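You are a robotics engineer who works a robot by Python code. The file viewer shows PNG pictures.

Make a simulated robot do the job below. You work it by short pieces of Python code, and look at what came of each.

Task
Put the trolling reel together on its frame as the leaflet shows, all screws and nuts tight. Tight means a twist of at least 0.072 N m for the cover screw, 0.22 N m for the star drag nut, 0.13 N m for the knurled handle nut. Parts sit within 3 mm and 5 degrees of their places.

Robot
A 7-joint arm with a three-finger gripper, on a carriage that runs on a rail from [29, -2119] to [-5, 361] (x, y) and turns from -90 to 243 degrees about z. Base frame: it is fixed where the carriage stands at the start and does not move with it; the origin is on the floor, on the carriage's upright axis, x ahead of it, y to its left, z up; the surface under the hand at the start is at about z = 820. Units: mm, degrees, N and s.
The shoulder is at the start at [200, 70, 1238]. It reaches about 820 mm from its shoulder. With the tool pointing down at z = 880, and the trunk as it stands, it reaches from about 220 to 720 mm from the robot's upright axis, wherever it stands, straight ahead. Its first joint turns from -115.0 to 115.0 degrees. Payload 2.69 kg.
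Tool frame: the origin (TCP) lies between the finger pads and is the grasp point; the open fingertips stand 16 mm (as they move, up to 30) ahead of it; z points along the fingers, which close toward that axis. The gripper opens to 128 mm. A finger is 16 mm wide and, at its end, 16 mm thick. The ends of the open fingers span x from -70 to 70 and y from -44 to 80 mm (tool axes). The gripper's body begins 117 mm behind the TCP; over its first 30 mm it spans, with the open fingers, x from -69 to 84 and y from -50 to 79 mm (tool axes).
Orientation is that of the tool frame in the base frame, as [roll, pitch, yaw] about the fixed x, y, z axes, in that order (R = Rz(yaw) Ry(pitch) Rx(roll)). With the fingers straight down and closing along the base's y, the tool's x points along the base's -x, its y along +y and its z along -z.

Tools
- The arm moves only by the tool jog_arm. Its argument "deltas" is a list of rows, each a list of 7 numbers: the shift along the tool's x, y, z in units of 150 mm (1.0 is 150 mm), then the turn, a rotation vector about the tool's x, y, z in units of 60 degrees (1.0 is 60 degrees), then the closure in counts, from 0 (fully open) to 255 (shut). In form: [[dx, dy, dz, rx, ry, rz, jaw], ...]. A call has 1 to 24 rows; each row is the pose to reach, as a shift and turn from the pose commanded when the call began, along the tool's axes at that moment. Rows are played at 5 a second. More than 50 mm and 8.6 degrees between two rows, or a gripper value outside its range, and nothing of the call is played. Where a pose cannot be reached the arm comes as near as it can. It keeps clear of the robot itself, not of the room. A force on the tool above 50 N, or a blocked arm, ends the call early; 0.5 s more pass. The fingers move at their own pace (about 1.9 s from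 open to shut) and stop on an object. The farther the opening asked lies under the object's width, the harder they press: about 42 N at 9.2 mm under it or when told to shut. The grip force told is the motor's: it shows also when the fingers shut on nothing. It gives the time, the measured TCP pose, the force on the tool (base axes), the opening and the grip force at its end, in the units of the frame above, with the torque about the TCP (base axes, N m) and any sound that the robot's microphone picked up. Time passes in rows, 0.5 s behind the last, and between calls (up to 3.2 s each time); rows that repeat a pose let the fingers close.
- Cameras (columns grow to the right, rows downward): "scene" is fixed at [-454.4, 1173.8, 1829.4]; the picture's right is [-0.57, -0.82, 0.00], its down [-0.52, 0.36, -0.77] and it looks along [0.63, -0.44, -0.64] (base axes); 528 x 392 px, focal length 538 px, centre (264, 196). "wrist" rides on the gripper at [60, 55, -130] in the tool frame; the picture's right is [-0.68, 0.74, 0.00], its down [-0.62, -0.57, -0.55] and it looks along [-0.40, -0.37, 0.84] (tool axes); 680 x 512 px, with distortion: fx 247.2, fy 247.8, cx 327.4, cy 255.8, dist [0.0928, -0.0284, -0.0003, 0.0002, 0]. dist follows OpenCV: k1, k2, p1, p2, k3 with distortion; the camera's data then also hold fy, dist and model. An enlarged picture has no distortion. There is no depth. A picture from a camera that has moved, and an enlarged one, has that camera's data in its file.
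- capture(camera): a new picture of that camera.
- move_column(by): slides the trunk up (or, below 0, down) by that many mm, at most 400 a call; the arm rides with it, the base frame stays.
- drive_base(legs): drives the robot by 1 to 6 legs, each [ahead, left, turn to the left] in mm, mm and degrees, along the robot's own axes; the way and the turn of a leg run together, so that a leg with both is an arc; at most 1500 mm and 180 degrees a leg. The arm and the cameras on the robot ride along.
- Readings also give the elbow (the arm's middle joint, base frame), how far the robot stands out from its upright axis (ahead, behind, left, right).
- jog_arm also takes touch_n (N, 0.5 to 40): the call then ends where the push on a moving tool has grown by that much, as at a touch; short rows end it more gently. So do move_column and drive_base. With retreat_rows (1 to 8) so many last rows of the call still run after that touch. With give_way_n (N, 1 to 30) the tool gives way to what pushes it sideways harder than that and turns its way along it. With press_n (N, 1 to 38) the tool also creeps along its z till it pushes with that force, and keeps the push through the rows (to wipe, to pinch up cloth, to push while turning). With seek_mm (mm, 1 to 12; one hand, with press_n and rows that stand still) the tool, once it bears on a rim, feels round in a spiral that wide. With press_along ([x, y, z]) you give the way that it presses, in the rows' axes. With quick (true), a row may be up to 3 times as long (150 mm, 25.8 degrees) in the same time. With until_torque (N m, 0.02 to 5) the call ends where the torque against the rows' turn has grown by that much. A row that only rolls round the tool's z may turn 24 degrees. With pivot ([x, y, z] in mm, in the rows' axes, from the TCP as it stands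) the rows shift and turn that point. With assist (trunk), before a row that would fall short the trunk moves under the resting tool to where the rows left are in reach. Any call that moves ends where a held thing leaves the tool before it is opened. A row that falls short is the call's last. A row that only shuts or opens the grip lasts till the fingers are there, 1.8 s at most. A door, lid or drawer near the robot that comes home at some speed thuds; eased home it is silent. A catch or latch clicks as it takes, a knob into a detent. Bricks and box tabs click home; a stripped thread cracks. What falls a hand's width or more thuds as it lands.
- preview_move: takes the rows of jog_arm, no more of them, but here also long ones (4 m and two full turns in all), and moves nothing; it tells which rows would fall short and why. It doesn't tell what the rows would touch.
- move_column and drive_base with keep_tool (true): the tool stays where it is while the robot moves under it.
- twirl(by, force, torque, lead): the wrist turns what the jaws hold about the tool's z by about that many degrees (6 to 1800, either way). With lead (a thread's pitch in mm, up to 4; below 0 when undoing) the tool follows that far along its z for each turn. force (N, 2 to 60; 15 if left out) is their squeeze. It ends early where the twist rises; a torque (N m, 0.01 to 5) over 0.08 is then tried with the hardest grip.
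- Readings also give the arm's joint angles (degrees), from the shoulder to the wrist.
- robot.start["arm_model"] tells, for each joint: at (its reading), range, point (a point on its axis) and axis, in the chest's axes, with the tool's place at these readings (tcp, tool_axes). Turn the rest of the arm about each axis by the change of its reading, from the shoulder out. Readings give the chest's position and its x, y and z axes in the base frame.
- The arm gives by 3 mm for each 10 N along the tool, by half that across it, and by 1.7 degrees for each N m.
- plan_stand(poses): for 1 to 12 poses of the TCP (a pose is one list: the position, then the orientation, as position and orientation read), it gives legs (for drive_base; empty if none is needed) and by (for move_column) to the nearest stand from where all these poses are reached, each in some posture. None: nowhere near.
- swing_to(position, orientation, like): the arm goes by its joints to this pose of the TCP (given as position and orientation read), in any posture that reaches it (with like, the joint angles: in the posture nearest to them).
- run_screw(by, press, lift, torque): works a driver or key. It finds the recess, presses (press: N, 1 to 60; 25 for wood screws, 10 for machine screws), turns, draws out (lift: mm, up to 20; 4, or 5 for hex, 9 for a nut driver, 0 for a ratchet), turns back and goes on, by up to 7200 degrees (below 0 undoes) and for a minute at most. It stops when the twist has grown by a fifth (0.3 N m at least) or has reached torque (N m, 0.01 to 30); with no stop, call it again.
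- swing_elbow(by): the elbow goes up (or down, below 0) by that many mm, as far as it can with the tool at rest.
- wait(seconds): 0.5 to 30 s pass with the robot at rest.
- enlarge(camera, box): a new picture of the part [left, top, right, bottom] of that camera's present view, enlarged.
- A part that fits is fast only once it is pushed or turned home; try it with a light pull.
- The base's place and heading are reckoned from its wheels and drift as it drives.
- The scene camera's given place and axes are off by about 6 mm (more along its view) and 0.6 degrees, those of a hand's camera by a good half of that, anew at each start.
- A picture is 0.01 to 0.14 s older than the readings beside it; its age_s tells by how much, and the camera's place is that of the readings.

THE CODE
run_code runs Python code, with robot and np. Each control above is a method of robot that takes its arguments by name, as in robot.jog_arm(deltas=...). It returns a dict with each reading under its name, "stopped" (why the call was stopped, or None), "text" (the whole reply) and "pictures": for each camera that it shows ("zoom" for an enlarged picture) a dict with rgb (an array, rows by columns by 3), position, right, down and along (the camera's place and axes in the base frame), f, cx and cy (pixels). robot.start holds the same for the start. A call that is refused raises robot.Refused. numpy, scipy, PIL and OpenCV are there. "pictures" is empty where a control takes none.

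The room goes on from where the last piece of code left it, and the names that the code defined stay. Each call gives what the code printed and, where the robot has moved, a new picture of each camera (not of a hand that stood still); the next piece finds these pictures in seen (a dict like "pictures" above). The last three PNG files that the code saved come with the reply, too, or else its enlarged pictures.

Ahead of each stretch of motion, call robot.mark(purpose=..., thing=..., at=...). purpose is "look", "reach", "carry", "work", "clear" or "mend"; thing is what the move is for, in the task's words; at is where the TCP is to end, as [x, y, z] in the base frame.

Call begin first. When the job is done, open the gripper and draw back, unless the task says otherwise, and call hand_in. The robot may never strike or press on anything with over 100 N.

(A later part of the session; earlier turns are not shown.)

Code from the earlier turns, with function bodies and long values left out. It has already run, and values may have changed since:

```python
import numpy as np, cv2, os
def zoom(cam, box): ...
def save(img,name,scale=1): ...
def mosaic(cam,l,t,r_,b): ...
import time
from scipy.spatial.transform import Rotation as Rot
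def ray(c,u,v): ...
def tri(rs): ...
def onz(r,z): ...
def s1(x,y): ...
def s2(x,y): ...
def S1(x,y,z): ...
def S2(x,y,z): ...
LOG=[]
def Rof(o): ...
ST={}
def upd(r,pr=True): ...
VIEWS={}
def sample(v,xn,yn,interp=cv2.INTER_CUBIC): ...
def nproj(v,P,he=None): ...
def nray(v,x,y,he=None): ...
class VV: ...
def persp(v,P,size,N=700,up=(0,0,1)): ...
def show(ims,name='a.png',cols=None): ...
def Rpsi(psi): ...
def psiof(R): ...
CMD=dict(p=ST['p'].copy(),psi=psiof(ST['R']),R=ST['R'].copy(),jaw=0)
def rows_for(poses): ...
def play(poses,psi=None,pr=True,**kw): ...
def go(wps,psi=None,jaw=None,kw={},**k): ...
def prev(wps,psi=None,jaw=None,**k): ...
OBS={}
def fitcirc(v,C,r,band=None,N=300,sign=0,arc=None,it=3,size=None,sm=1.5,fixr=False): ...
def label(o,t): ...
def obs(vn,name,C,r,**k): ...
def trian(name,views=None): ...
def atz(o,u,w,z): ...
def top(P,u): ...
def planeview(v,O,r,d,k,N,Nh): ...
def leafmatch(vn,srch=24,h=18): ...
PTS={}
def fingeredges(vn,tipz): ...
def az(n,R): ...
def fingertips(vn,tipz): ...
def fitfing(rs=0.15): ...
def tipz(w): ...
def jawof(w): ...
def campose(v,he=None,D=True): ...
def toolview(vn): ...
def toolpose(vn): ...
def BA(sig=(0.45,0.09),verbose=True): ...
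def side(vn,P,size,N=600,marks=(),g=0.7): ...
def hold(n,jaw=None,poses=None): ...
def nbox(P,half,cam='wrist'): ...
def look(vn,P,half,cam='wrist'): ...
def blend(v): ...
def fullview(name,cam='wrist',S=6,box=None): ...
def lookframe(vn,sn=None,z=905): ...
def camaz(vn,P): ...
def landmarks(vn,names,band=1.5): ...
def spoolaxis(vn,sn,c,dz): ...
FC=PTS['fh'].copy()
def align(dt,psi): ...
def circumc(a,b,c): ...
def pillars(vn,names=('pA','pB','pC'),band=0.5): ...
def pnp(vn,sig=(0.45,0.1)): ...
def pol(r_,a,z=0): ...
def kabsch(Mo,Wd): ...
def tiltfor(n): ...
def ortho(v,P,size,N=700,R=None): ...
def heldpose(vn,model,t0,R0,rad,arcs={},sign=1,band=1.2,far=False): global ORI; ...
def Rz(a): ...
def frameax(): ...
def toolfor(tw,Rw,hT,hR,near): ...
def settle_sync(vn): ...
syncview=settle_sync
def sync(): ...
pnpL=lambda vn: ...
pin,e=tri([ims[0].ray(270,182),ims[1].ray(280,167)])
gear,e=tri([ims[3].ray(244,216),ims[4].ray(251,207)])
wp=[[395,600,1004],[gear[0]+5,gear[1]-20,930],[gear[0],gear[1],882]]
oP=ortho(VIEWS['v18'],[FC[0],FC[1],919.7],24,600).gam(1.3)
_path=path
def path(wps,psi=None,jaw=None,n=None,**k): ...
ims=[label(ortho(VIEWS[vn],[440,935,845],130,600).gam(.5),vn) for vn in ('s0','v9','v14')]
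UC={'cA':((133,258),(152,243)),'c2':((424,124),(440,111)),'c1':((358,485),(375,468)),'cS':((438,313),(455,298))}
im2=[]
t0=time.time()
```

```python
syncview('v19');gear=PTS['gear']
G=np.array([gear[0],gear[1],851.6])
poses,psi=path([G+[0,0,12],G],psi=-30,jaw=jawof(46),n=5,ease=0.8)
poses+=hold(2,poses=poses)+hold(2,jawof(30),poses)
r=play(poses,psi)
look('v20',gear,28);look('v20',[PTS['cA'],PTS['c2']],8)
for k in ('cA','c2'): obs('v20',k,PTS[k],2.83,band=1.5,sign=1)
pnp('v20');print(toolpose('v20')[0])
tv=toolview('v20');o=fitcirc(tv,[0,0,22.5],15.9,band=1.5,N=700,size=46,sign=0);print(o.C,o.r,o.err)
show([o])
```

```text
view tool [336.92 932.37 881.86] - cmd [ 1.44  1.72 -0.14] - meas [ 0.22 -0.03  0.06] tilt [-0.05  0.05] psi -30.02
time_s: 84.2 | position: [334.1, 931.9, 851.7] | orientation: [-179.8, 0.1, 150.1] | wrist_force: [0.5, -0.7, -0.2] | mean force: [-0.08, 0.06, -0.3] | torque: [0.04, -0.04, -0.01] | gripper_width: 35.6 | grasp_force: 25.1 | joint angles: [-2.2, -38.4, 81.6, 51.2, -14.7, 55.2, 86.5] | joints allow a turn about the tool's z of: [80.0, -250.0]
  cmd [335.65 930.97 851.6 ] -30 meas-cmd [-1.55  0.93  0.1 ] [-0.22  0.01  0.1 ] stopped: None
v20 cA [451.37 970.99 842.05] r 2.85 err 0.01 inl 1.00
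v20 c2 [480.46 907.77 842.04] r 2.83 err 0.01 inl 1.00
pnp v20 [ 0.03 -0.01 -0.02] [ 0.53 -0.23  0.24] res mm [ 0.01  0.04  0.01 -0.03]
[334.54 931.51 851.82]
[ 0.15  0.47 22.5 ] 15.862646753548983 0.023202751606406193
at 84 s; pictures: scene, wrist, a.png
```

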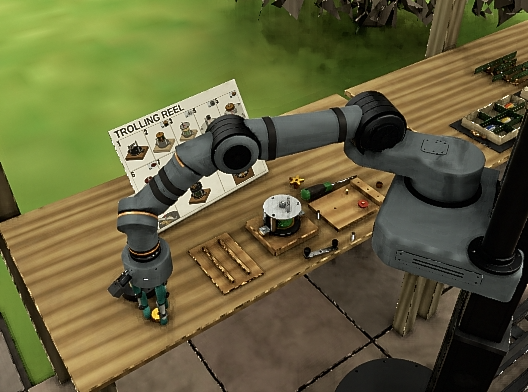

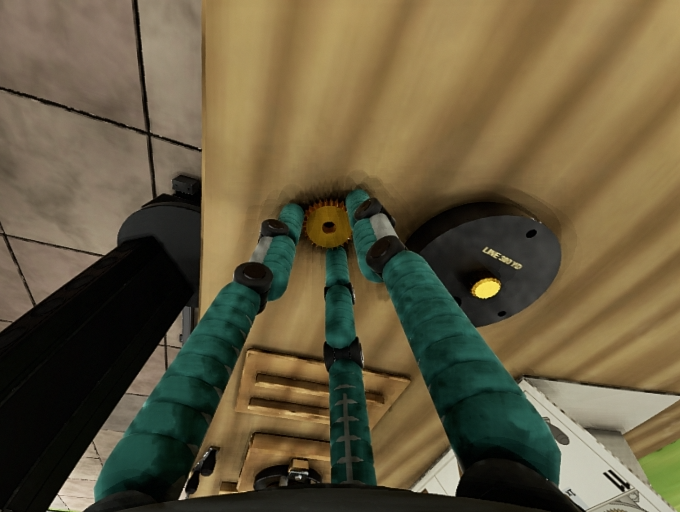

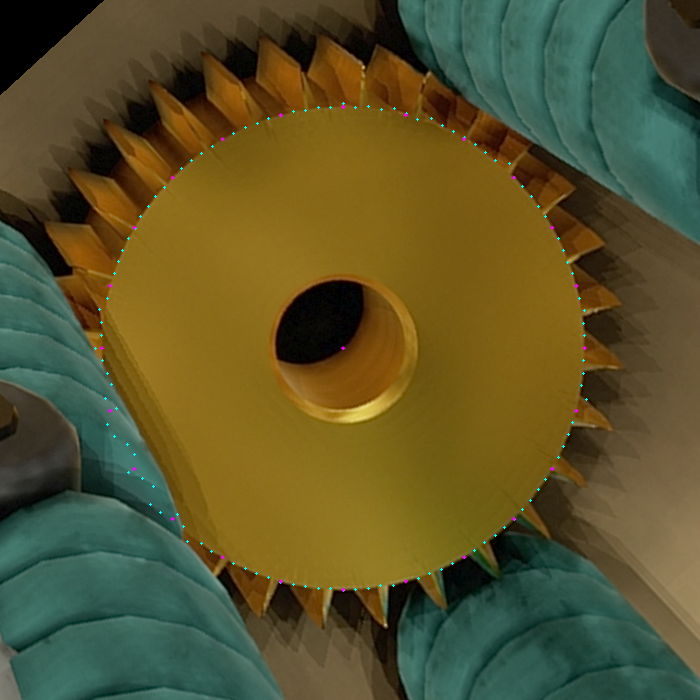

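```python
syncview('v20')
fc,fa=frameax();FC[:2]=fc[:2]
a=ortho(VIEWS['s19'],[377.8,526.8,965.2],16,400);a.circ(a.P,1.5,n=24)
b=ortho(VIEWS['s19'],[377.8,526.8,907.6],16,400);b.circ(b.P,4,n=24)
robot.mark(purpose='carry',thing='main gear',at=[377.8,526.8,939.3])
p0=CMD['p'];T=np.array([377.8,526.8,1003.5])
wp=[p0+[0,0,70],[375,590,1028],[T[0],T[1],1026],T]
r=go(wp,psi=-29.2,n=16,rnd=45,ease=0.9)
look('v21',[FC[0]-10,FC[1],915],62);look('v21',T-[0,0,30],25);look('s21',T-[0,0,45],45,'scene')
show([a,b],'b.png')
show([side('v21',T-[0,0,45],110,800),side('s21',T-[0,0,45],100,800)])
```

```text
view tool [334.54 931.51 851.82] - cmd [-1.11  0.54  0.22] - meas [ 0.44 -0.39  0.12] tilt [-0.22  0.  ] psi -29.93
time_s: 88.5 | position: [379.0, 525.0, 1001.4] | orientation: [179.8, 0.0, 150.7] | wrist_force: [0.5, -0.7, -0.2] | torque: [0.0, 0.0, 0.0] | gripper_width: 35.6 | grasp_force: 24.9 | joint angles: [60.5, -77.6, 29.4, 128.9, -6.3, 25.1, 70.7] | joints allow a turn about the tool's z of: [100.0, -240.0]
  cmd [ 377.8  526.8 1003.5] -29.2 meas-cmd [ 1.2 -1.8 -2.1] [ 0.17 -0.1  -0.1 ] stopped: None
at 89 s; pictures: scene, wrist, b.png, a.png
```

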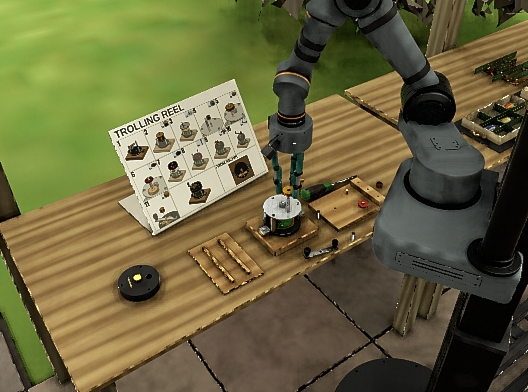

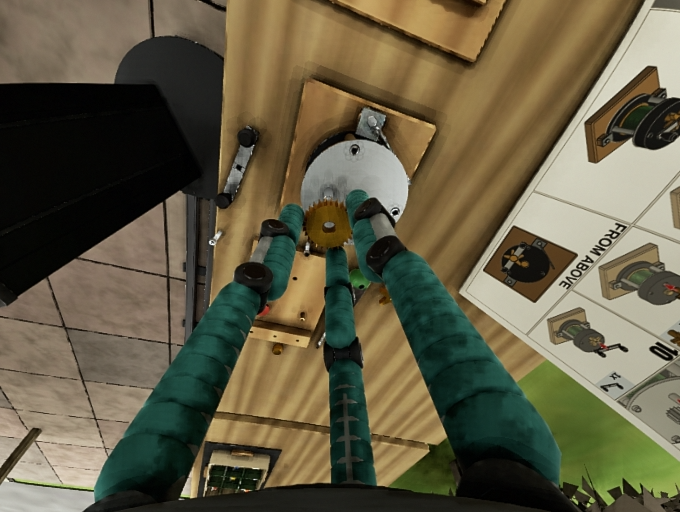

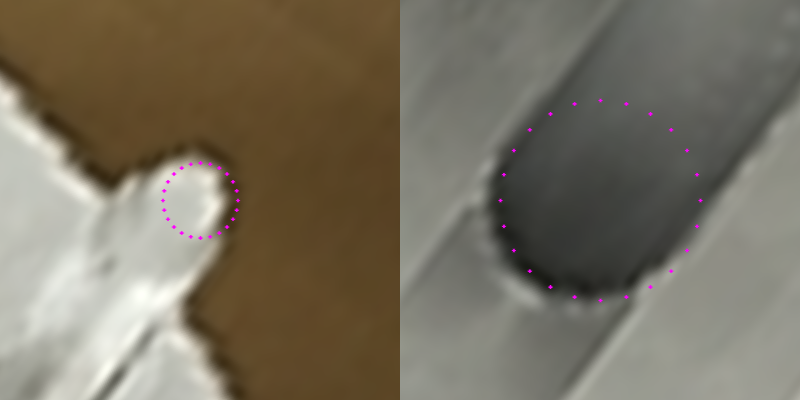

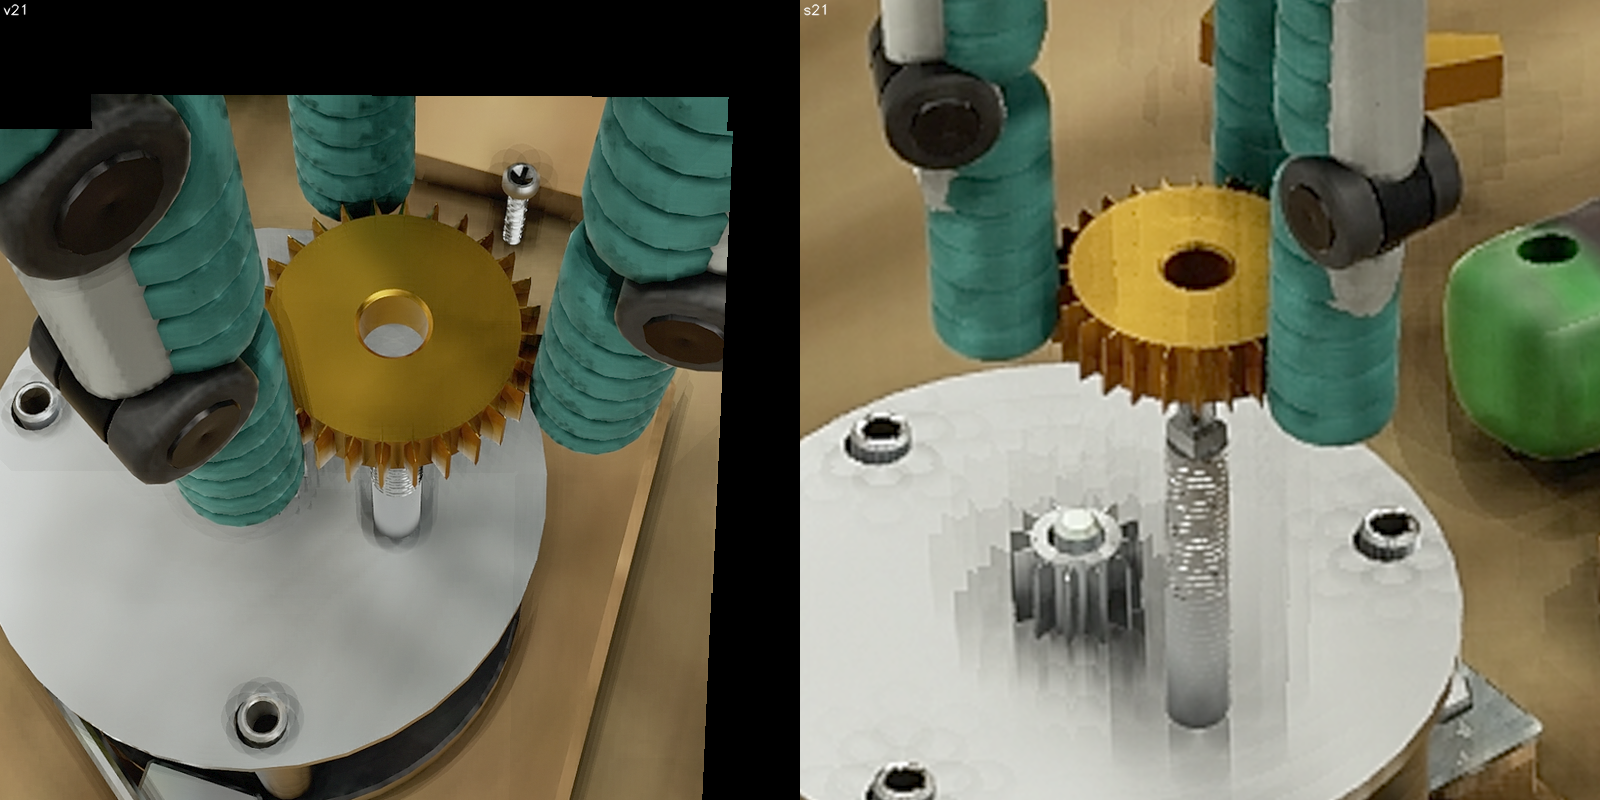

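```python
ims=pillars('v21',('pA','pC'))+landmarks('v21',['h1'],2);pnp('v21')
p,R=toolpose('v21');tv=toolview('v21');o=fitcirc(tv,[0,0,22.5],15.9,band=1.5,N=400,size=46,sign=0);print(o.C,o.r,o.err)
gT=o.C.copy();gc=p+R@gT;print('gear centre',gc)
o2_=fitcirc('s21',gc,15.9,band=1.5,N=400,size=46,arc=(280,170),sign=-1);print('scene',o2_.C,o2_.r)
b=ortho(VIEWS['v21'],[377.95,527.2,907.6],16,400);b.circ(b.P,4,n=24)
show(ims+[o,o2_,b],cols=3)
```

```text
v21 pA [ 0.35 -0.48  0.  ] 2.56 0.02
v21 pC [ 0.48 -0.73  0.  ] 2.54 0.02
v21 h1 [416.95 238.04 848.26] r 2.62 err 0.04 inl 1.00
pnp v21 [-0.1   0.   -0.05] [-0.48  1.13  0.35] res mm [-0.01  0.04  0.01 -0.07 -0.    0.02]
[ 0.18  0.58 22.5 ] 15.876915424506674 0.05204659149855076
gear centre [378.5  526.54 979.43]
scene [378.72 526.61 979.43] 15.939909103782805
at 89 s; pictures: a.png
```

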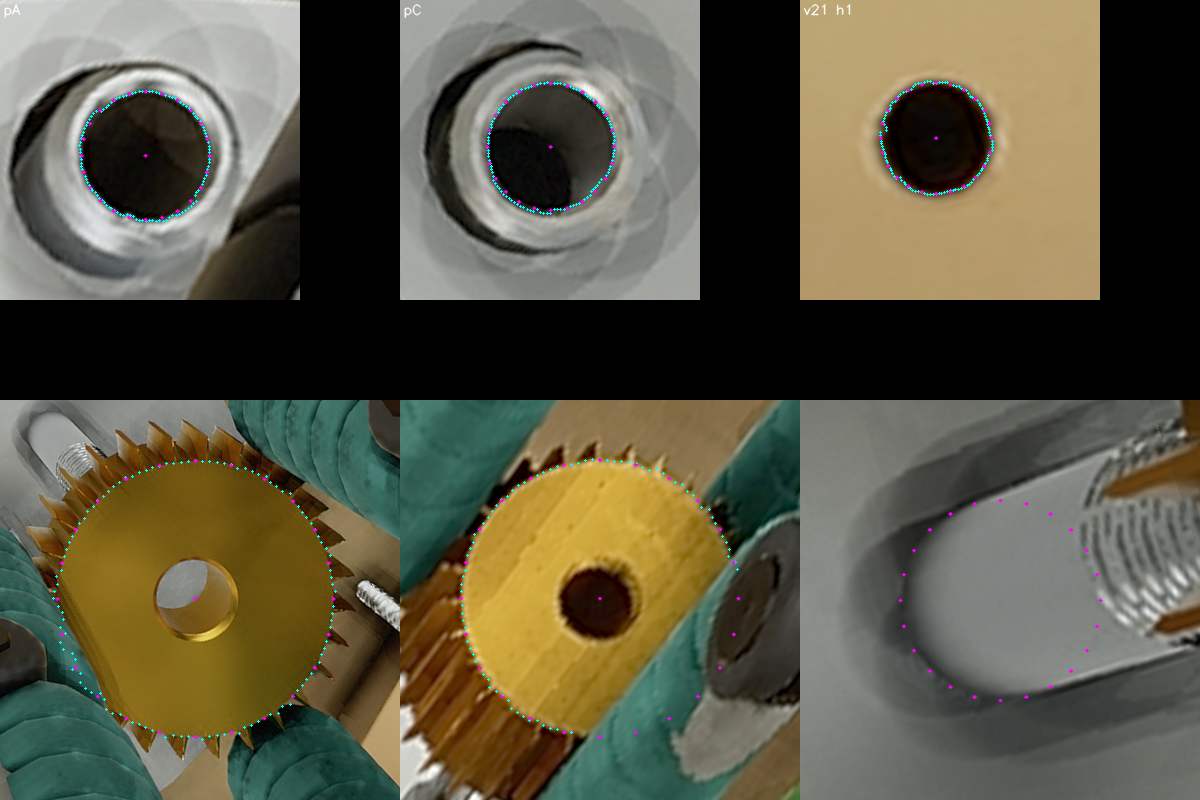

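```python
syncview('v21')
DS=np.array([378.0,527.15]);Rt=Rpsi(-29.2);T=np.array([*DS,CMD['p'][2]])-Rt@[gT[0],gT[1],0]
poses=[(T-[0,0,dz],Rt,CMD['jaw']) for dz in (1,3,5.5,8.5,11.5,14,16,18,20,22.5,26,30.5,35,39.5,43.5,46.5,48,48,48)]
r=play(poses,-29.2,touch_n=4)
look('v22',[FC[0]-10,FC[1],915],62);look('s22',[385,527,930],45,'scene')
show([side('v22',[385,527,925],80,800),side('s22',[385,527,930],80,800)])
```

```text
view tool [ 378.33  525.94 1001.92] - cmd [ 0.53 -0.86 -1.58] - meas [-0.67  0.94  0.52] tilt [ 0.03 -0.09] psi -29.41
time_s: 91.1 | position: [377.5, 527.3, 983.2] | orientation: [179.9, -0.1, 151.0] | wrist_force: [-0.1, 0.1, -0.6] | torque: [-0.03, -0.02, -0.02] | gripper_width: 35.6 | grasp_force: 25.1 | joint angles: [60.8, -78.2, 33.0, 129.1, -5.2, 20.6, 71.7] | joints allow a turn about the tool's z of: [100.0, -240.0] | stopped in row 11: the force on the tool changed by as much as was asked; the commanded pose now lies on the row's line, as far along as the tool got
  cmd [377.5 527.3 983.2] -29.0 meas-cmd [0. 0. 0.] [0. 0. 0.] stopped: stopped in row 11: the force on the tool changed by as much as was asked; the commanded pose now lies on the row's line, as far along as the tool got
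at 91 s; pictures: scene, wrist, a.png
```

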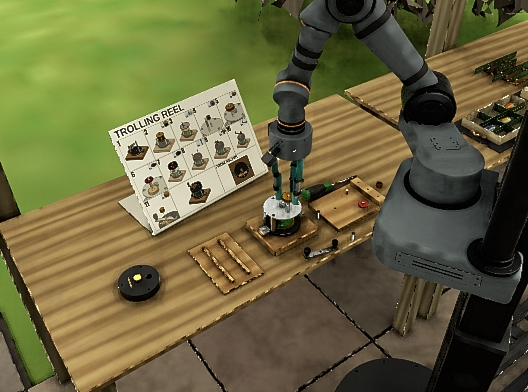

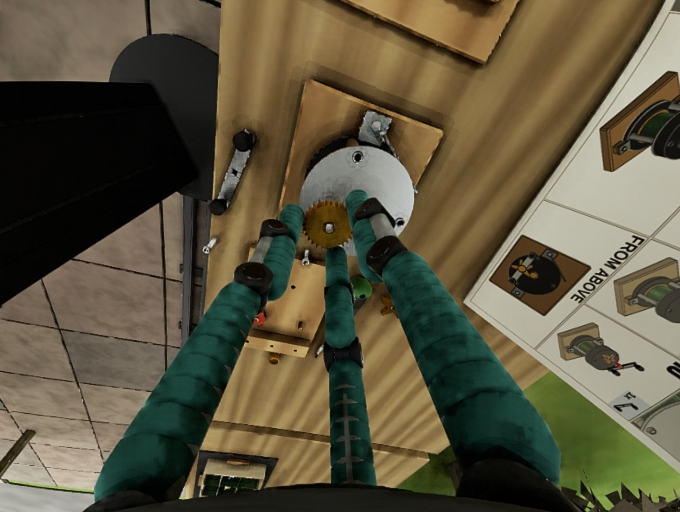

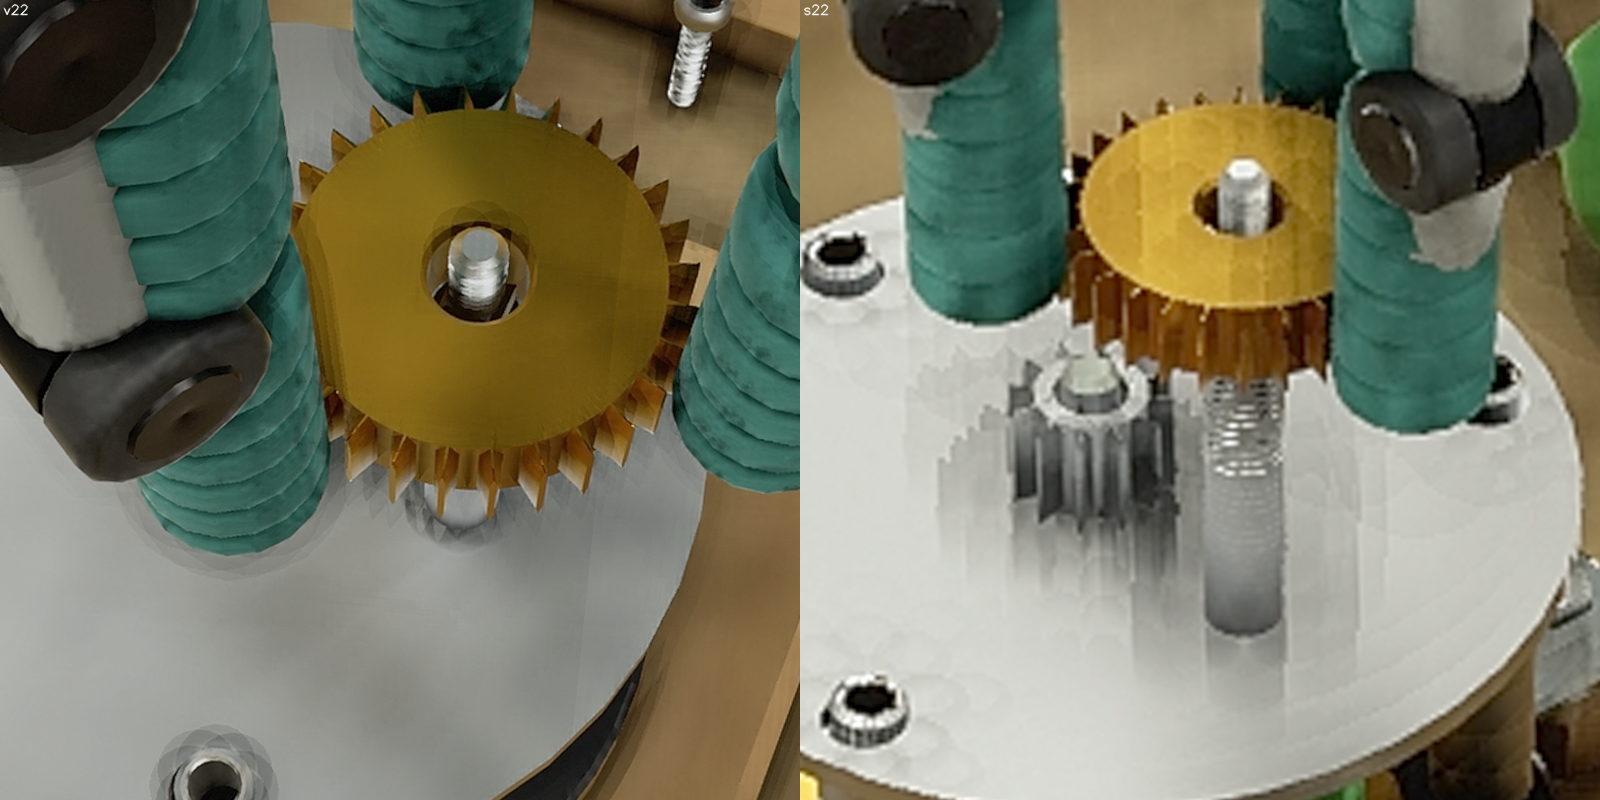

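```python
ims=pillars('v22',('pA','pC'));pnp('v22')
p,R=toolpose('v22');tv=toolview('v22');o=fitcirc(tv,[0,0,22.5],15.9,band=1.5,N=400,size=46,sign=0);print(o.C,o.r,o.err)
gc=p+R@o.C;print('gear centre',gc)
o2_=fitcirc('s22',gc,15.9,band=1.5,N=400,size=46,arc=(280,170),sign=-1);print('scene',o2_.C,o2_.r,tri([nray(VIEWS['s22'],*o2_.nn),nray(VIEWS['v22'],*o.nn)]))
b=ortho(VIEWS['v22'],[*DS,965.2],12,400);b.circ(b.P,1.5,n=24)
c=ortho(VIEWS['s22'],[*DS,965.2],12,400);c.circ(b.P,1.5,n=24)
show([o,o2_,b,c])
```

```text
v22 pA [-0.08  0.32  0.  ] 2.55 0.02
v22 pC [0.06 0.2  0.  ] 2.54 0.02
pnp v22 [-0.02 -0.02 -0.01] [-0.15 -0.1   0.28] res mm [ 0.01  0.03 -0.02 -0.02]
[ 0.17  0.58 22.5 ] 15.867845977100174 0.03987691329697604
gear centre [377.41 527.59 960.96]
scene [377.3  527.85 960.96] 15.88397087275509 (array([377.46, 527.62, 960.79]), [0.09752044452714065, 0.0975204445268743])
at 91 s; pictures: a.png
```

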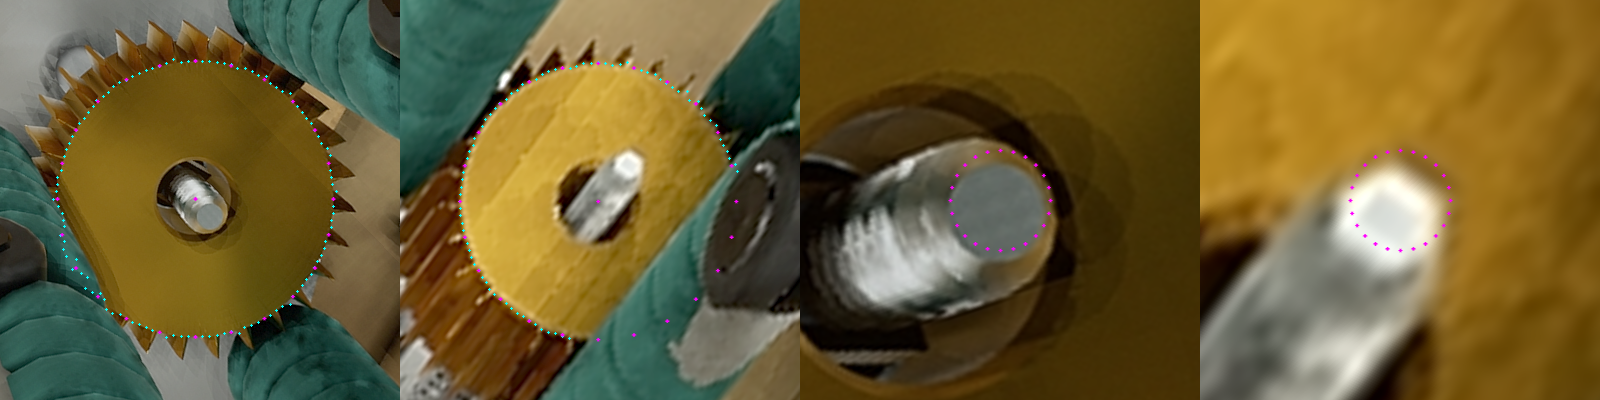

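```python
robot.mark(purpose='work',thing='main gear',at=[377.6,526.7,939.3])
r=play(hold(10),press_n=6,seek_mm=1.5)
look('v23',[FC[0]-10,FC[1],915],62);look('s23',[385,527,930],45,'scene')
show([side('v23',[385,527,918],80,800),side('s23',[385,527,925],80,800)])
```

```text
time_s: 115.3 | position: [377.1, 526.7, 938.8] | orientation: [179.7, 0.3, 152.2] | wrist_force: [4.6, -2.6, 2.4] | mean force: [0.74, -2.52, 3.66] | torque: [-0.07, -0.18, -0.02] | gripper_width: 35.3 | grasp_force: 24.5 | joint angles: [56.1, -73.3, 41.0, 132.5, -4.5, 7.1, 76.3] | joints allow a turn about the tool's z of: [260.0, -360.0] | the tool went since the first touch: [-0.8, -0.5, -0.2]
  cmd [377.1 526.7 938.8] -27.8 meas-cmd [0. 0. 0.] [0. 0. 0.] stopped: None
at 115 s; pictures: scene, wrist, a.png
```

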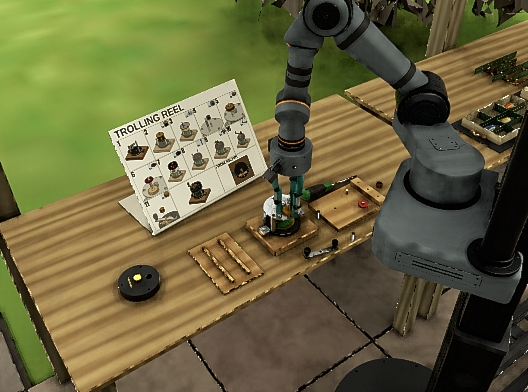

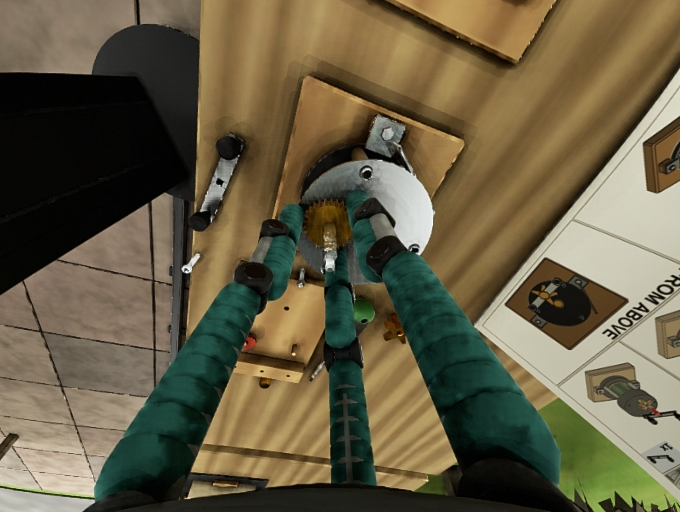

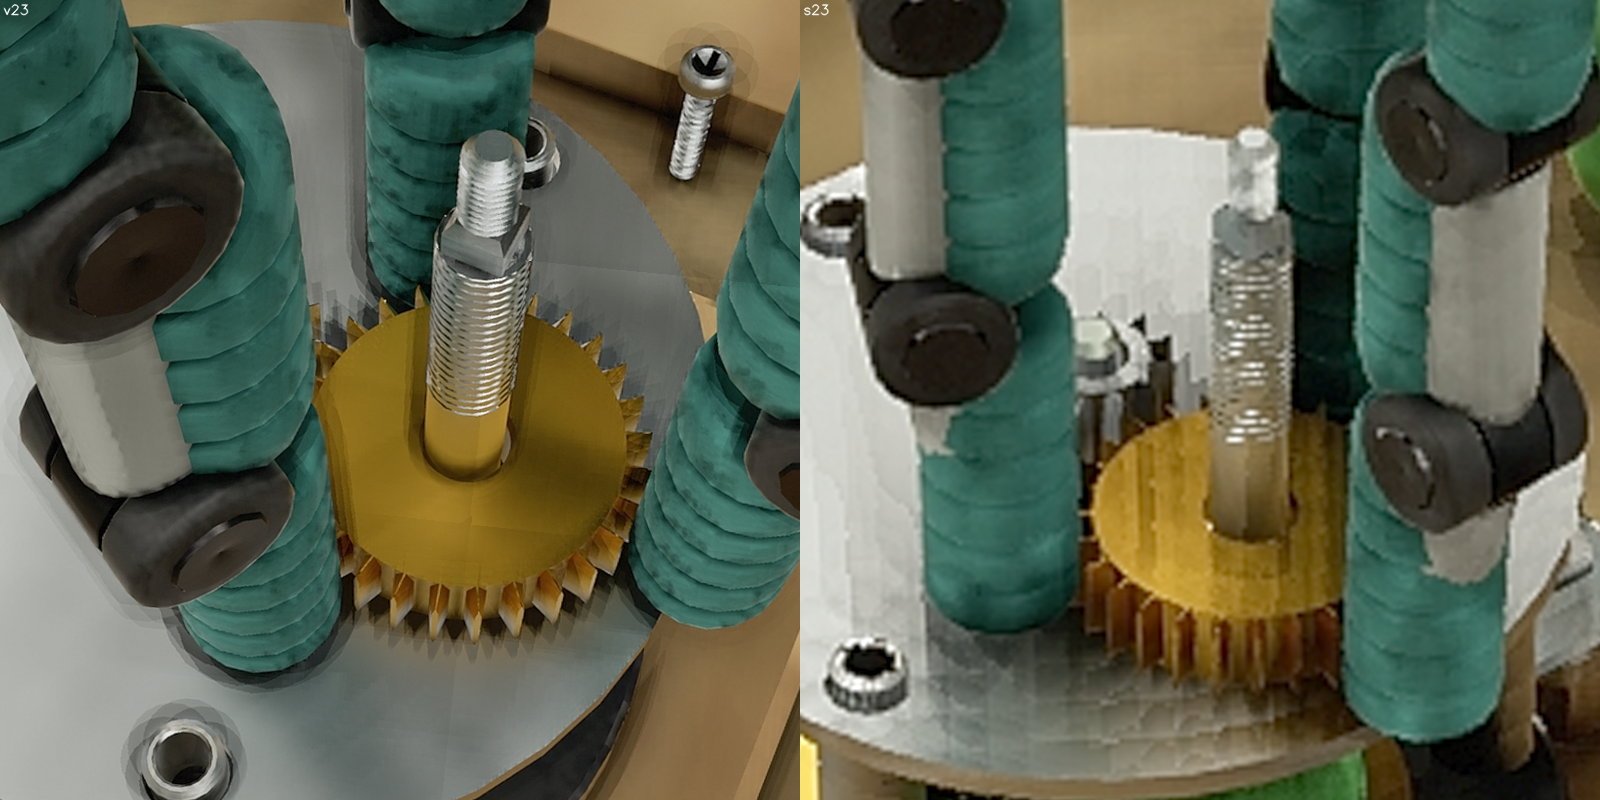

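```python
ims=[]
for vn in ('s0','v2','v4','v6'):
    o=ortho(VIEWS[vn],[340.8,288.4,844],44,400).gam(.7);o.circ(o.P,14.2,n=24);ims.append(label(o,vn))
show(ims,'b.png')
robot.mark(purpose='clear',thing='main gear',at=[377.6,527,1003])
p0=CMD['p'].copy();Rt=CMD['R']
poses=[(p0+[0,0,0.8],Rt,jawof(41))]+[(p0+[0.3,0,dz],Rt,jawof(w_)) for dz,w_ in ((6,42),(25,44),(50,44),(66,44))]
r=play(poses,pr=False)
robot.mark(purpose='reach',thing='drag washer',at=[340.8,288.4,869])
wp=[[370,470,1005],[343,300,935],[340.8,288.4,898]]
prev(wp,psi=-30,n=12)
r=go(wp,psi=-30,jaw=jawof(42),n=12,rnd=45,ease=0.9)
look('v24',[340.8,288.4,844],24);look('s24',[FC[0],FC[1],920],60,'scene');look('s24',[340.8,288.4,850],35,'scene')
show([side('v24',[340.8,288.4,844],70,600),side('s24',[340.8,288.4,850],70,600),side('s24',[FC[0],FC[1],920],115,600)])
```

```text
every row is in reach
time_s: 121.0 | position: [334.1, 287.9, 897.2] | orientation: [-179.7, -0.4, 149.1] | wrist_force: [-0.9, -0.5, 0.5] | torque: [0.03, 0.04, 0.05] | gripper_width: 41.5 | grasp_force: 0.1 | joint angles: [104.0, -84.9, 48.5, 137.0, 0.6, -5.9, 44.5] | joints allow a turn about the tool's z of: [20.0, -20.0]
  cmd [340.8 288.4 898. ] -30 meas-cmd [-6.7 -0.5 -0.8] [-0.06  0.5  -0.9 ] stopped: None
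at 121 s; pictures: scene, wrist, b.png, a.png
```

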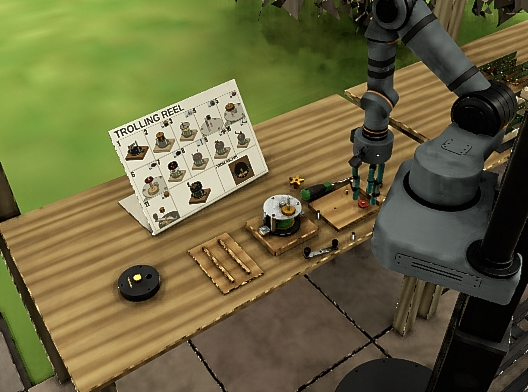

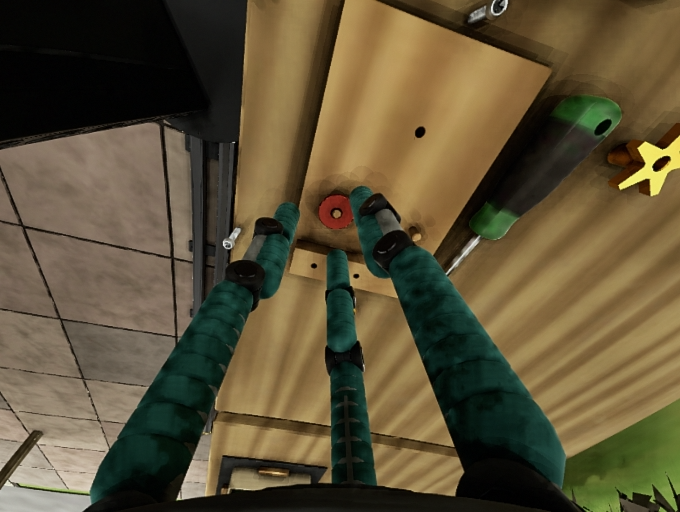

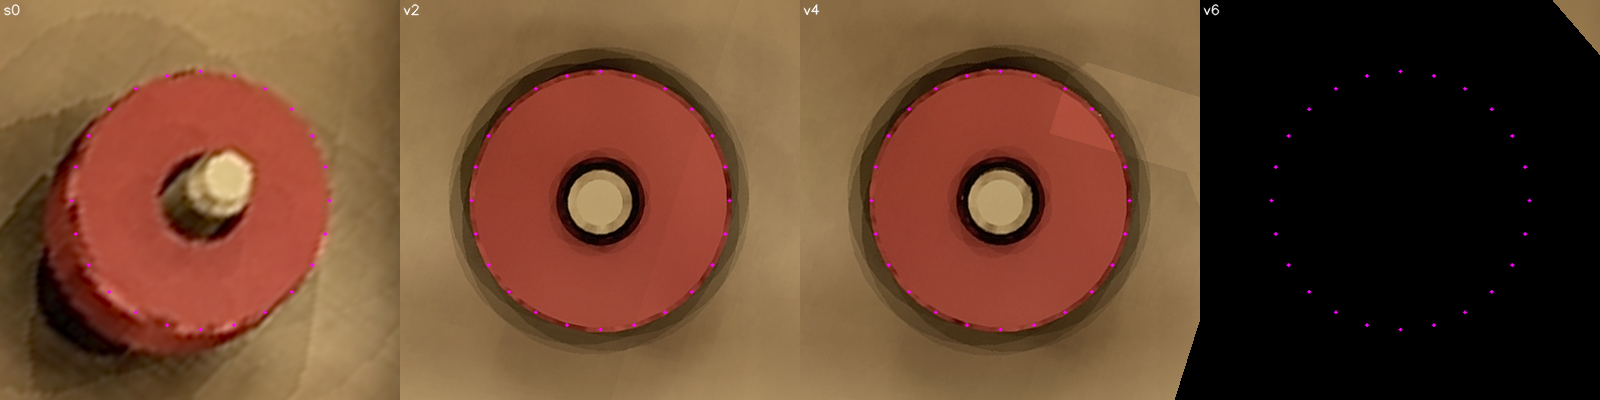

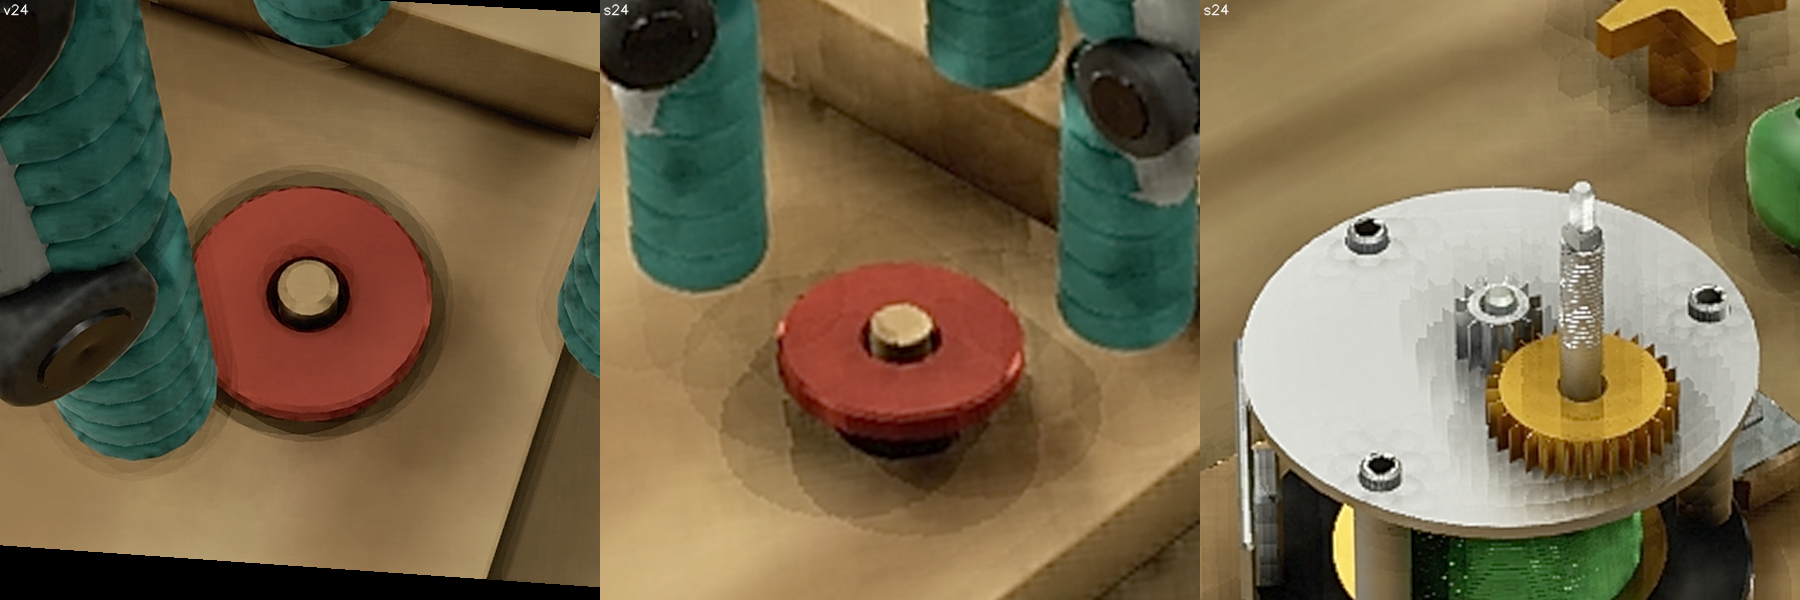

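```python
v=VIEWS['v24'];print('cam-derived',v['pc'],'reading',v['p'])
def usecam(vn):
    v=VIEWS[vn];v['p']=v['pc'].copy();v['R']=v['Rc'].copy();blend(v);v.pop('D',None)
ims=landmarks('v24',['h2','h3','star'],2.5)
o=fitcirc('v24',PTS['wpeg'],2.5,band=0.6,size=12);ims.append(o)
pnp('v24',(2,0.2));print(toolpose('v24')[0]);show(ims)
print(ST['r']['text'])
```

```text
cam-derived [334.81 287.23 897.39] reading [334.1 287.9 897.2]
v24 h2 [375.86 235.9  848.29] r 2.73 err 0.01 inl 1.00
v24 h3 [335.84 235.44 848.39] r 2.74 err 0.01 inl 1.00
v24 star [529.13 380.69 850.14] r 5.02 err 0.02 inl 1.00
pnp v24 [ 0.01 -0.01  0.07] [ 0.42  0.74 -0.14] res mm [-0.01  0.    0.01 -0.    0.   -0.  ]
[334.74 288.6  897.07]
time_s: 121.0
position: [334.1, 287.9, 897.2]
orientation: [-179.7, -0.4, 149.1]
wrist_force: [-0.9, -0.5, 0.5]
torque: [0.03, 0.04, 0.05]
gripper_width: 41.5
grasp_force: 0.1
joint angles: [104.0, -84.9, 48.5, 137.0, 0.6, -5.9, 44.5]
elbow: [325.5, 286.6, 1412.8]
joints allow a turn about the tool's z of: [20.0, -20.0]
trunk travel left (down, up): [-869.0, 121.0]
robot x, y, heading: [-4.3, 355.2, 30.4]
stands out: [334.0, 1440.0, 261.0, 2393.0]
chest position: [-4.4, 358.3, 1248.3]
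chest axes: [[0.8611, 0.5084, -0.0001], [-0.5084, 0.8611, 0.0002], [0.0002, -0.0001, 1.0]]
at 121 s; pictures: a.png
```

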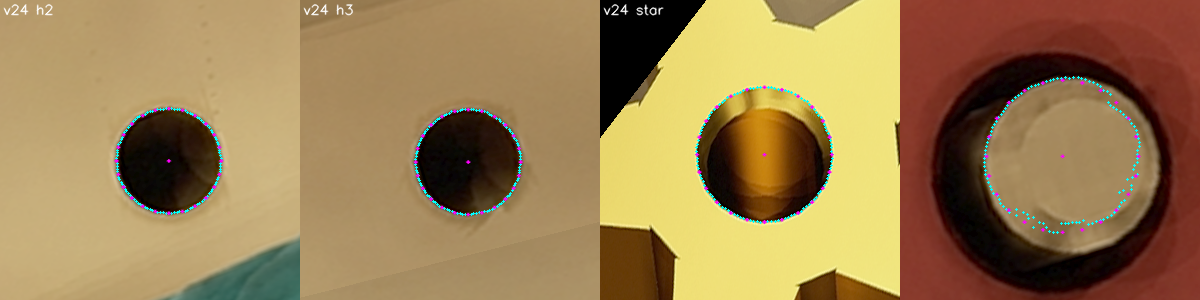

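```python
for l in LOG[-3:]: print(l['time_s'],l['position'],l['orientation'],l['joint angles'],l['chest position'],l['trunk travel left (down, up)'])
AM=robot.start['arm_model']
def fk(q,chest=None,cax=None):
    Rr=np.eye(3);t=np.zeros(3)
    for qi,q0,pt_,ax in zip(q,AM['at'],AM['point'],AM['axis']):
        a=Rr@np.array(ax);a/=np.linalg.norm(a);c=Rr@np.array(pt_)+t;D=Rot.from_rotvec(a*np.radians(qi-q0)).as_matrix();Rr=D@Rr;t=D@(t-c)+c
    p=Rr@np.array(AM['tcp'])+t;R=Rr@np.array(AM['tool_axes']).T
    C=np.array(cax).T;return np.array(chest)+C@p,C@R
for l in LOG[-12:]:
    p,R=fk(l['joint angles'],l['chest position'],l['chest axes']);print(l['position'],p-l['position'],np.degrees(Rot.from_matrix(R@Rof(l['orientation']).T).as_rotvec()))
```

```text
115.3 [377.1, 526.7, 938.8] [179.7, 0.3, 152.2] [56.1, -73.3, 41.0, 132.5, -4.5, 7.1, 76.3] [-5.5, 358.4, 1251.9] [-869.0, 121.0]
117.8 [374.3, 525.9, 1002.6] [179.9, -0.1, 151.4] [53.4, -69.8, 27.0, 134.3, -4.8, 21.5, 69.5] [-5.8, 358.3, 1252.0] [-869.0, 121.0]
121.0 [334.1, 287.9, 897.2] [-179.7, -0.4, 149.1] [104.0, -84.9, 48.5, 137.0, 0.6, -5.9, 44.5] [-4.4, 358.3, 1248.3] [-869.0, 121.0]
[399.8, 817.3, 874.5] [-0.98  0.42  0.31] [ 0.07 -0.02  0.15]
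[397.9, 815.4, 852.5] [-0.81  0.59  1.5 ] [ 0.11  0.11 -0.02]
[405.1, 528.1, 961.4] [-0.59 -0.56  0.54] [ 0.04  0.11 -0.09]
[402.7, 524.6, 940.2] [-0.4   1.26  1.13] [-0.15  0.02  0.01]
[404.0, 527.0, 1003.8] [-1.08 -1.84 -0.35] [-0.12 -0.01  0.08]
[336.7, 932.4, 881.8] [ 0.15 -0.56 -0.44] [-0.06 -0.1   0.05]
[334.1, 931.9, 851.7] [ 1.32 -0.38 -0.25] [ 0.11 -0.01 -0.07]
[379.0, 525.0, 1001.4] [-1.45  0.07 -0.03] [-0.15  0.11 -0.15]
[377.5, 527.3, 983.2] [-0.7  -1.15 -0.49] [-0.08 -0.1   0.07]
[377.1, 526.7, 938.8] [-1.3 -0.8 -0.9] [-0.06 -0.04  0.18]
[374.3, 525.9, 1002.6] [ 0.08  0.07 -0.14] [0.08 0.03 0.04]
[334.1, 287.9, 897.2] [ 1.9   0.2  -0.37] [ 0.06 -0.08  0.21]
at 121 s; pictures: none, as the robot has not moved
```

```python
syncview('v24')
G=np.array([340.8,288.45,868.9])
poses,psi=path([G+[0,0,14],G],psi=-30,jaw=jawof(38),n=6,ease=0.8)
poses+=hold(1,poses=poses)
r=play(poses,psi)
look('v25',[340.8,288.4,844],24);ims=landmarks('v25',['h2','h3','star'],2.5);pnp('v25',(1,0.15));print(toolpose('v25')[0])
show([side('v25',[340.8,288.4,844],70,500)]+ims)
```

```text
view tool [334.74 288.6  897.07] - cmd [-6.06  0.2  -0.93] - meas [ 0.64  0.7  -0.13] tilt [-0.06  0.52] psi -30.79
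time_s: 123.0 | position: [341.1, 288.2, 869.4] | orientation: [179.9, 0.0, 150.2] | wrist_force: [-0.7, -0.2, 0.0] | torque: [0.01, 0.01, 0.01] | gripper_width: 37.5 | grasp_force: 0.0 | joint angles: [103.4, -83.9, 56.2, 133.8, 2.5, -11.7, 44.4] | joints allow a turn about the tool's z of: [130.0, -220.0]
  cmd [340.8  288.45 868.9 ] -30 meas-cmd [ 0.3  -0.25  0.5 ] [ 0.09 -0.05  0.2 ] stopped: None
v25 h2 [377.23 237.14 848.29] r 1.16 err 0.23 inl 0.52
v25 h3 [336.76 235.94 848.39] r 2.74 err 0.01 inl 1.00
v25 star [527.45 379.42 850.14] r 4.23 err 0.33 inl 0.44
pnp v25 [ 0.04 -0.36  0.26] [-2.22  0.94  1.05] res mm [-0.8   0.19  0.28 -0.11  0.01 -0.04]
[339.77 289.19 870.49]
at 123 s; pictures: scene, wrist, a.png
```

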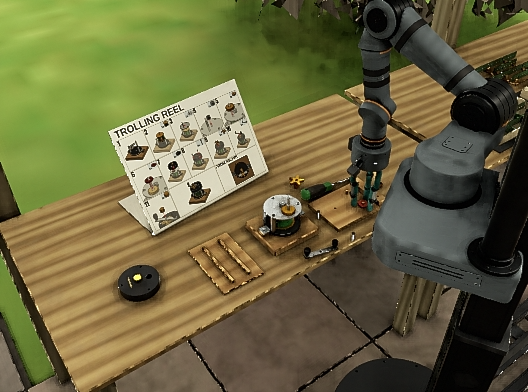

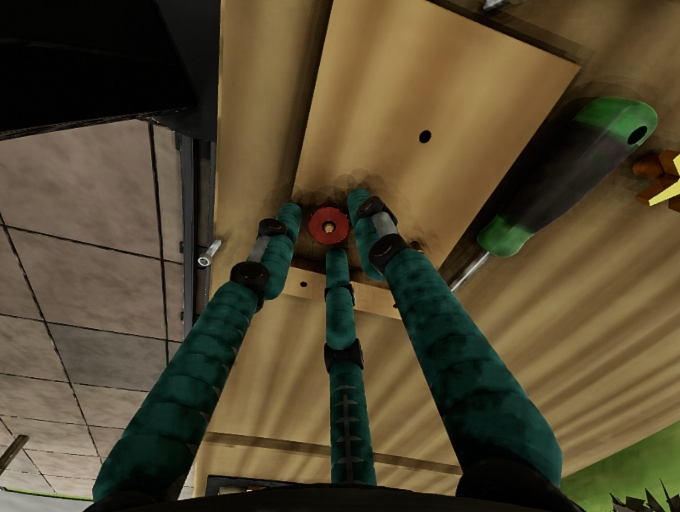

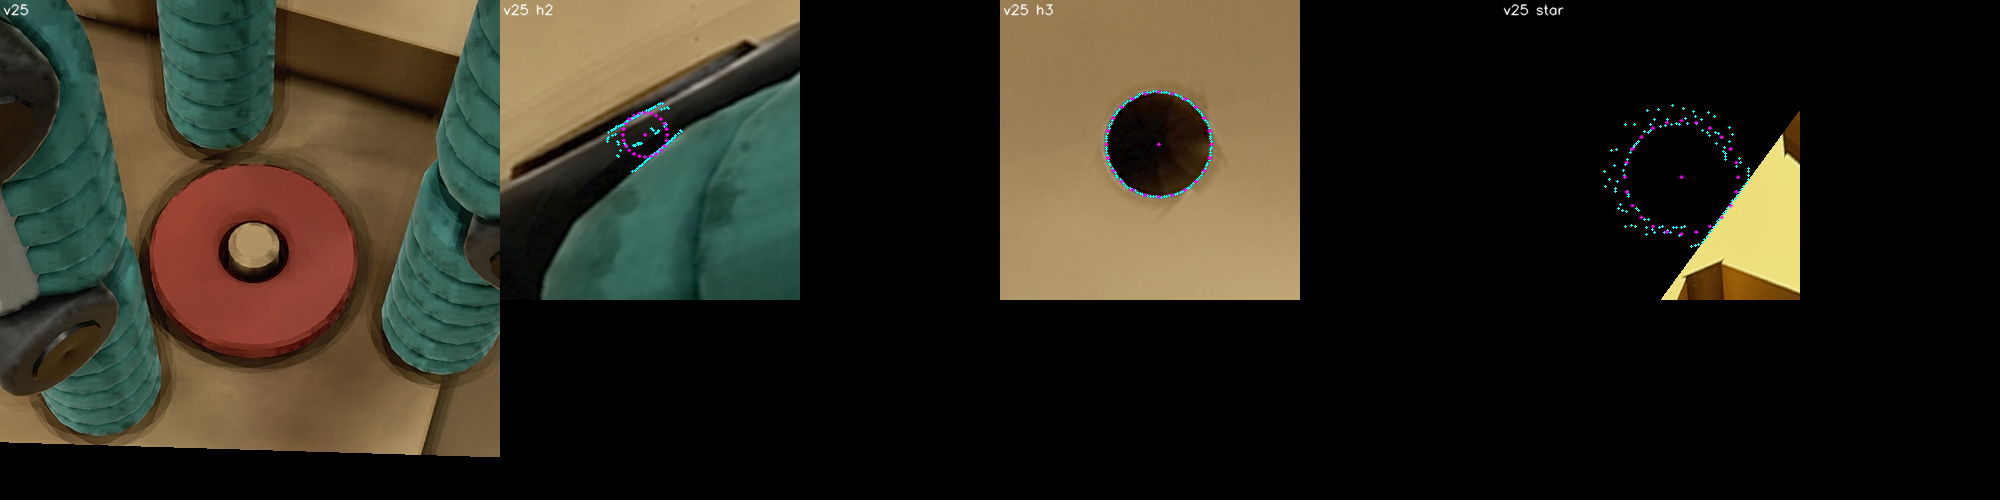

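```python
OBS.pop(('v25','h2'));OBS.pop(('v25','star'));pnp('v25');print(toolpose('v25')[0])
def landmarks(vn,names,band=2.0):
    ims=[]
    for k in names:
        r0={'star':5.0,'cS':7.7,'cA':2.83,'c1':2.83,'c2':2.83}.get(k,2.72)
        x,y=nproj(VIEWS[vn],PTS[k])
        if abs(x)>1.3 or abs(y)>1.0: continue
        look(vn,PTS[k],8);o=fitcirc(vn,PTS[k],r0,band=band)
        ok=o.err<0.06 and abs(o.r-r0)<0.12 and o.inl>0.9
        if ok: OBS[(vn,k)]=o.nn
        print(vn,k,'ok' if ok else 'rejected',o.C-PTS[k],round(o.r,2));ims.append(label(o,k))
    return ims
p0=CMD['p']+[0,0,-0.7];Rt=CMD['R']
poses=[(p0,Rt,jawof(36)),(p0,Rt,jawof(23)),(p0,Rt,jawof(23)),(p0,Rt,jawof(23))]
r=play(poses)
robot.mark(purpose='carry',thing='drag washer',at=[377.8,527,946])
r=play([(p0+[0,0,dz],Rt,CMD['jaw']) for dz in (2,6,11,16,20)])
look('v26',toolpose('v25')[0]+[0,0,-5],24)
tv=toolview('v26');o=fitcirc(tv,[0,0,24.8],14,band=1.5,N=600,size=44,sign=0);print(o.C,o.r,o.err)
look('s26',[340.8,288.4,864],30,'scene')
show([o,side('s26',[340.8,288.4,864],60,600)])
```

```text
pnp v25 [ 0.01  0.   -0.01] [-0.24  0.2  -0.2 ] res mm [-0.01 -0.01]
[340.58 288.28 869.11]
time_s: 124.4 | position: [340.6, 288.6, 868.2] | orientation: [179.9, 0.0, 150.2] | wrist_force: [0.6, 0.5, -1.0] | mean force: [-0.03, -0.16, 0.22] | torque: [-0.03, 0.01, 0.05] | gripper_width: 28.5 | grasp_force: 19.4 | joint angles: [103.4, -83.9, 56.4, 133.7, 2.5, -11.8, 44.4] | joints allow a turn about the tool's z of: [130.0, -220.0]
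  cmd [340.8  288.45 868.2 ] -30 meas-cmd [-0.2   0.15  0.  ] [ 0.09 -0.05  0.2 ] stopped: None
time_s: 125.9 | position: [340.0, 288.4, 886.6] | orientation: [179.9, 0.0, 150.2] | wrist_force: [-0.4, -0.3, -0.1] | torque: [0.01, 0.04, -0.01] | gripper_width: 28.5 | grasp_force: 19.7 | joint angles: [102.7, -83.3, 52.1, 135.8, 1.8, -9.3, 43.9] | joints allow a turn about the tool's z of: [130.0, -250.0]
  cmd [340.8  288.45 888.2 ] -30 meas-cmd [-0.8  -0.05 -1.6 ] [ 0.09 -0.05  0.2 ] stopped: None
[ 0.34  0.52 24.8 ] 14.831420366221955 0.15489011913665954
at 126 s; pictures: scene, wrist, a.png
```

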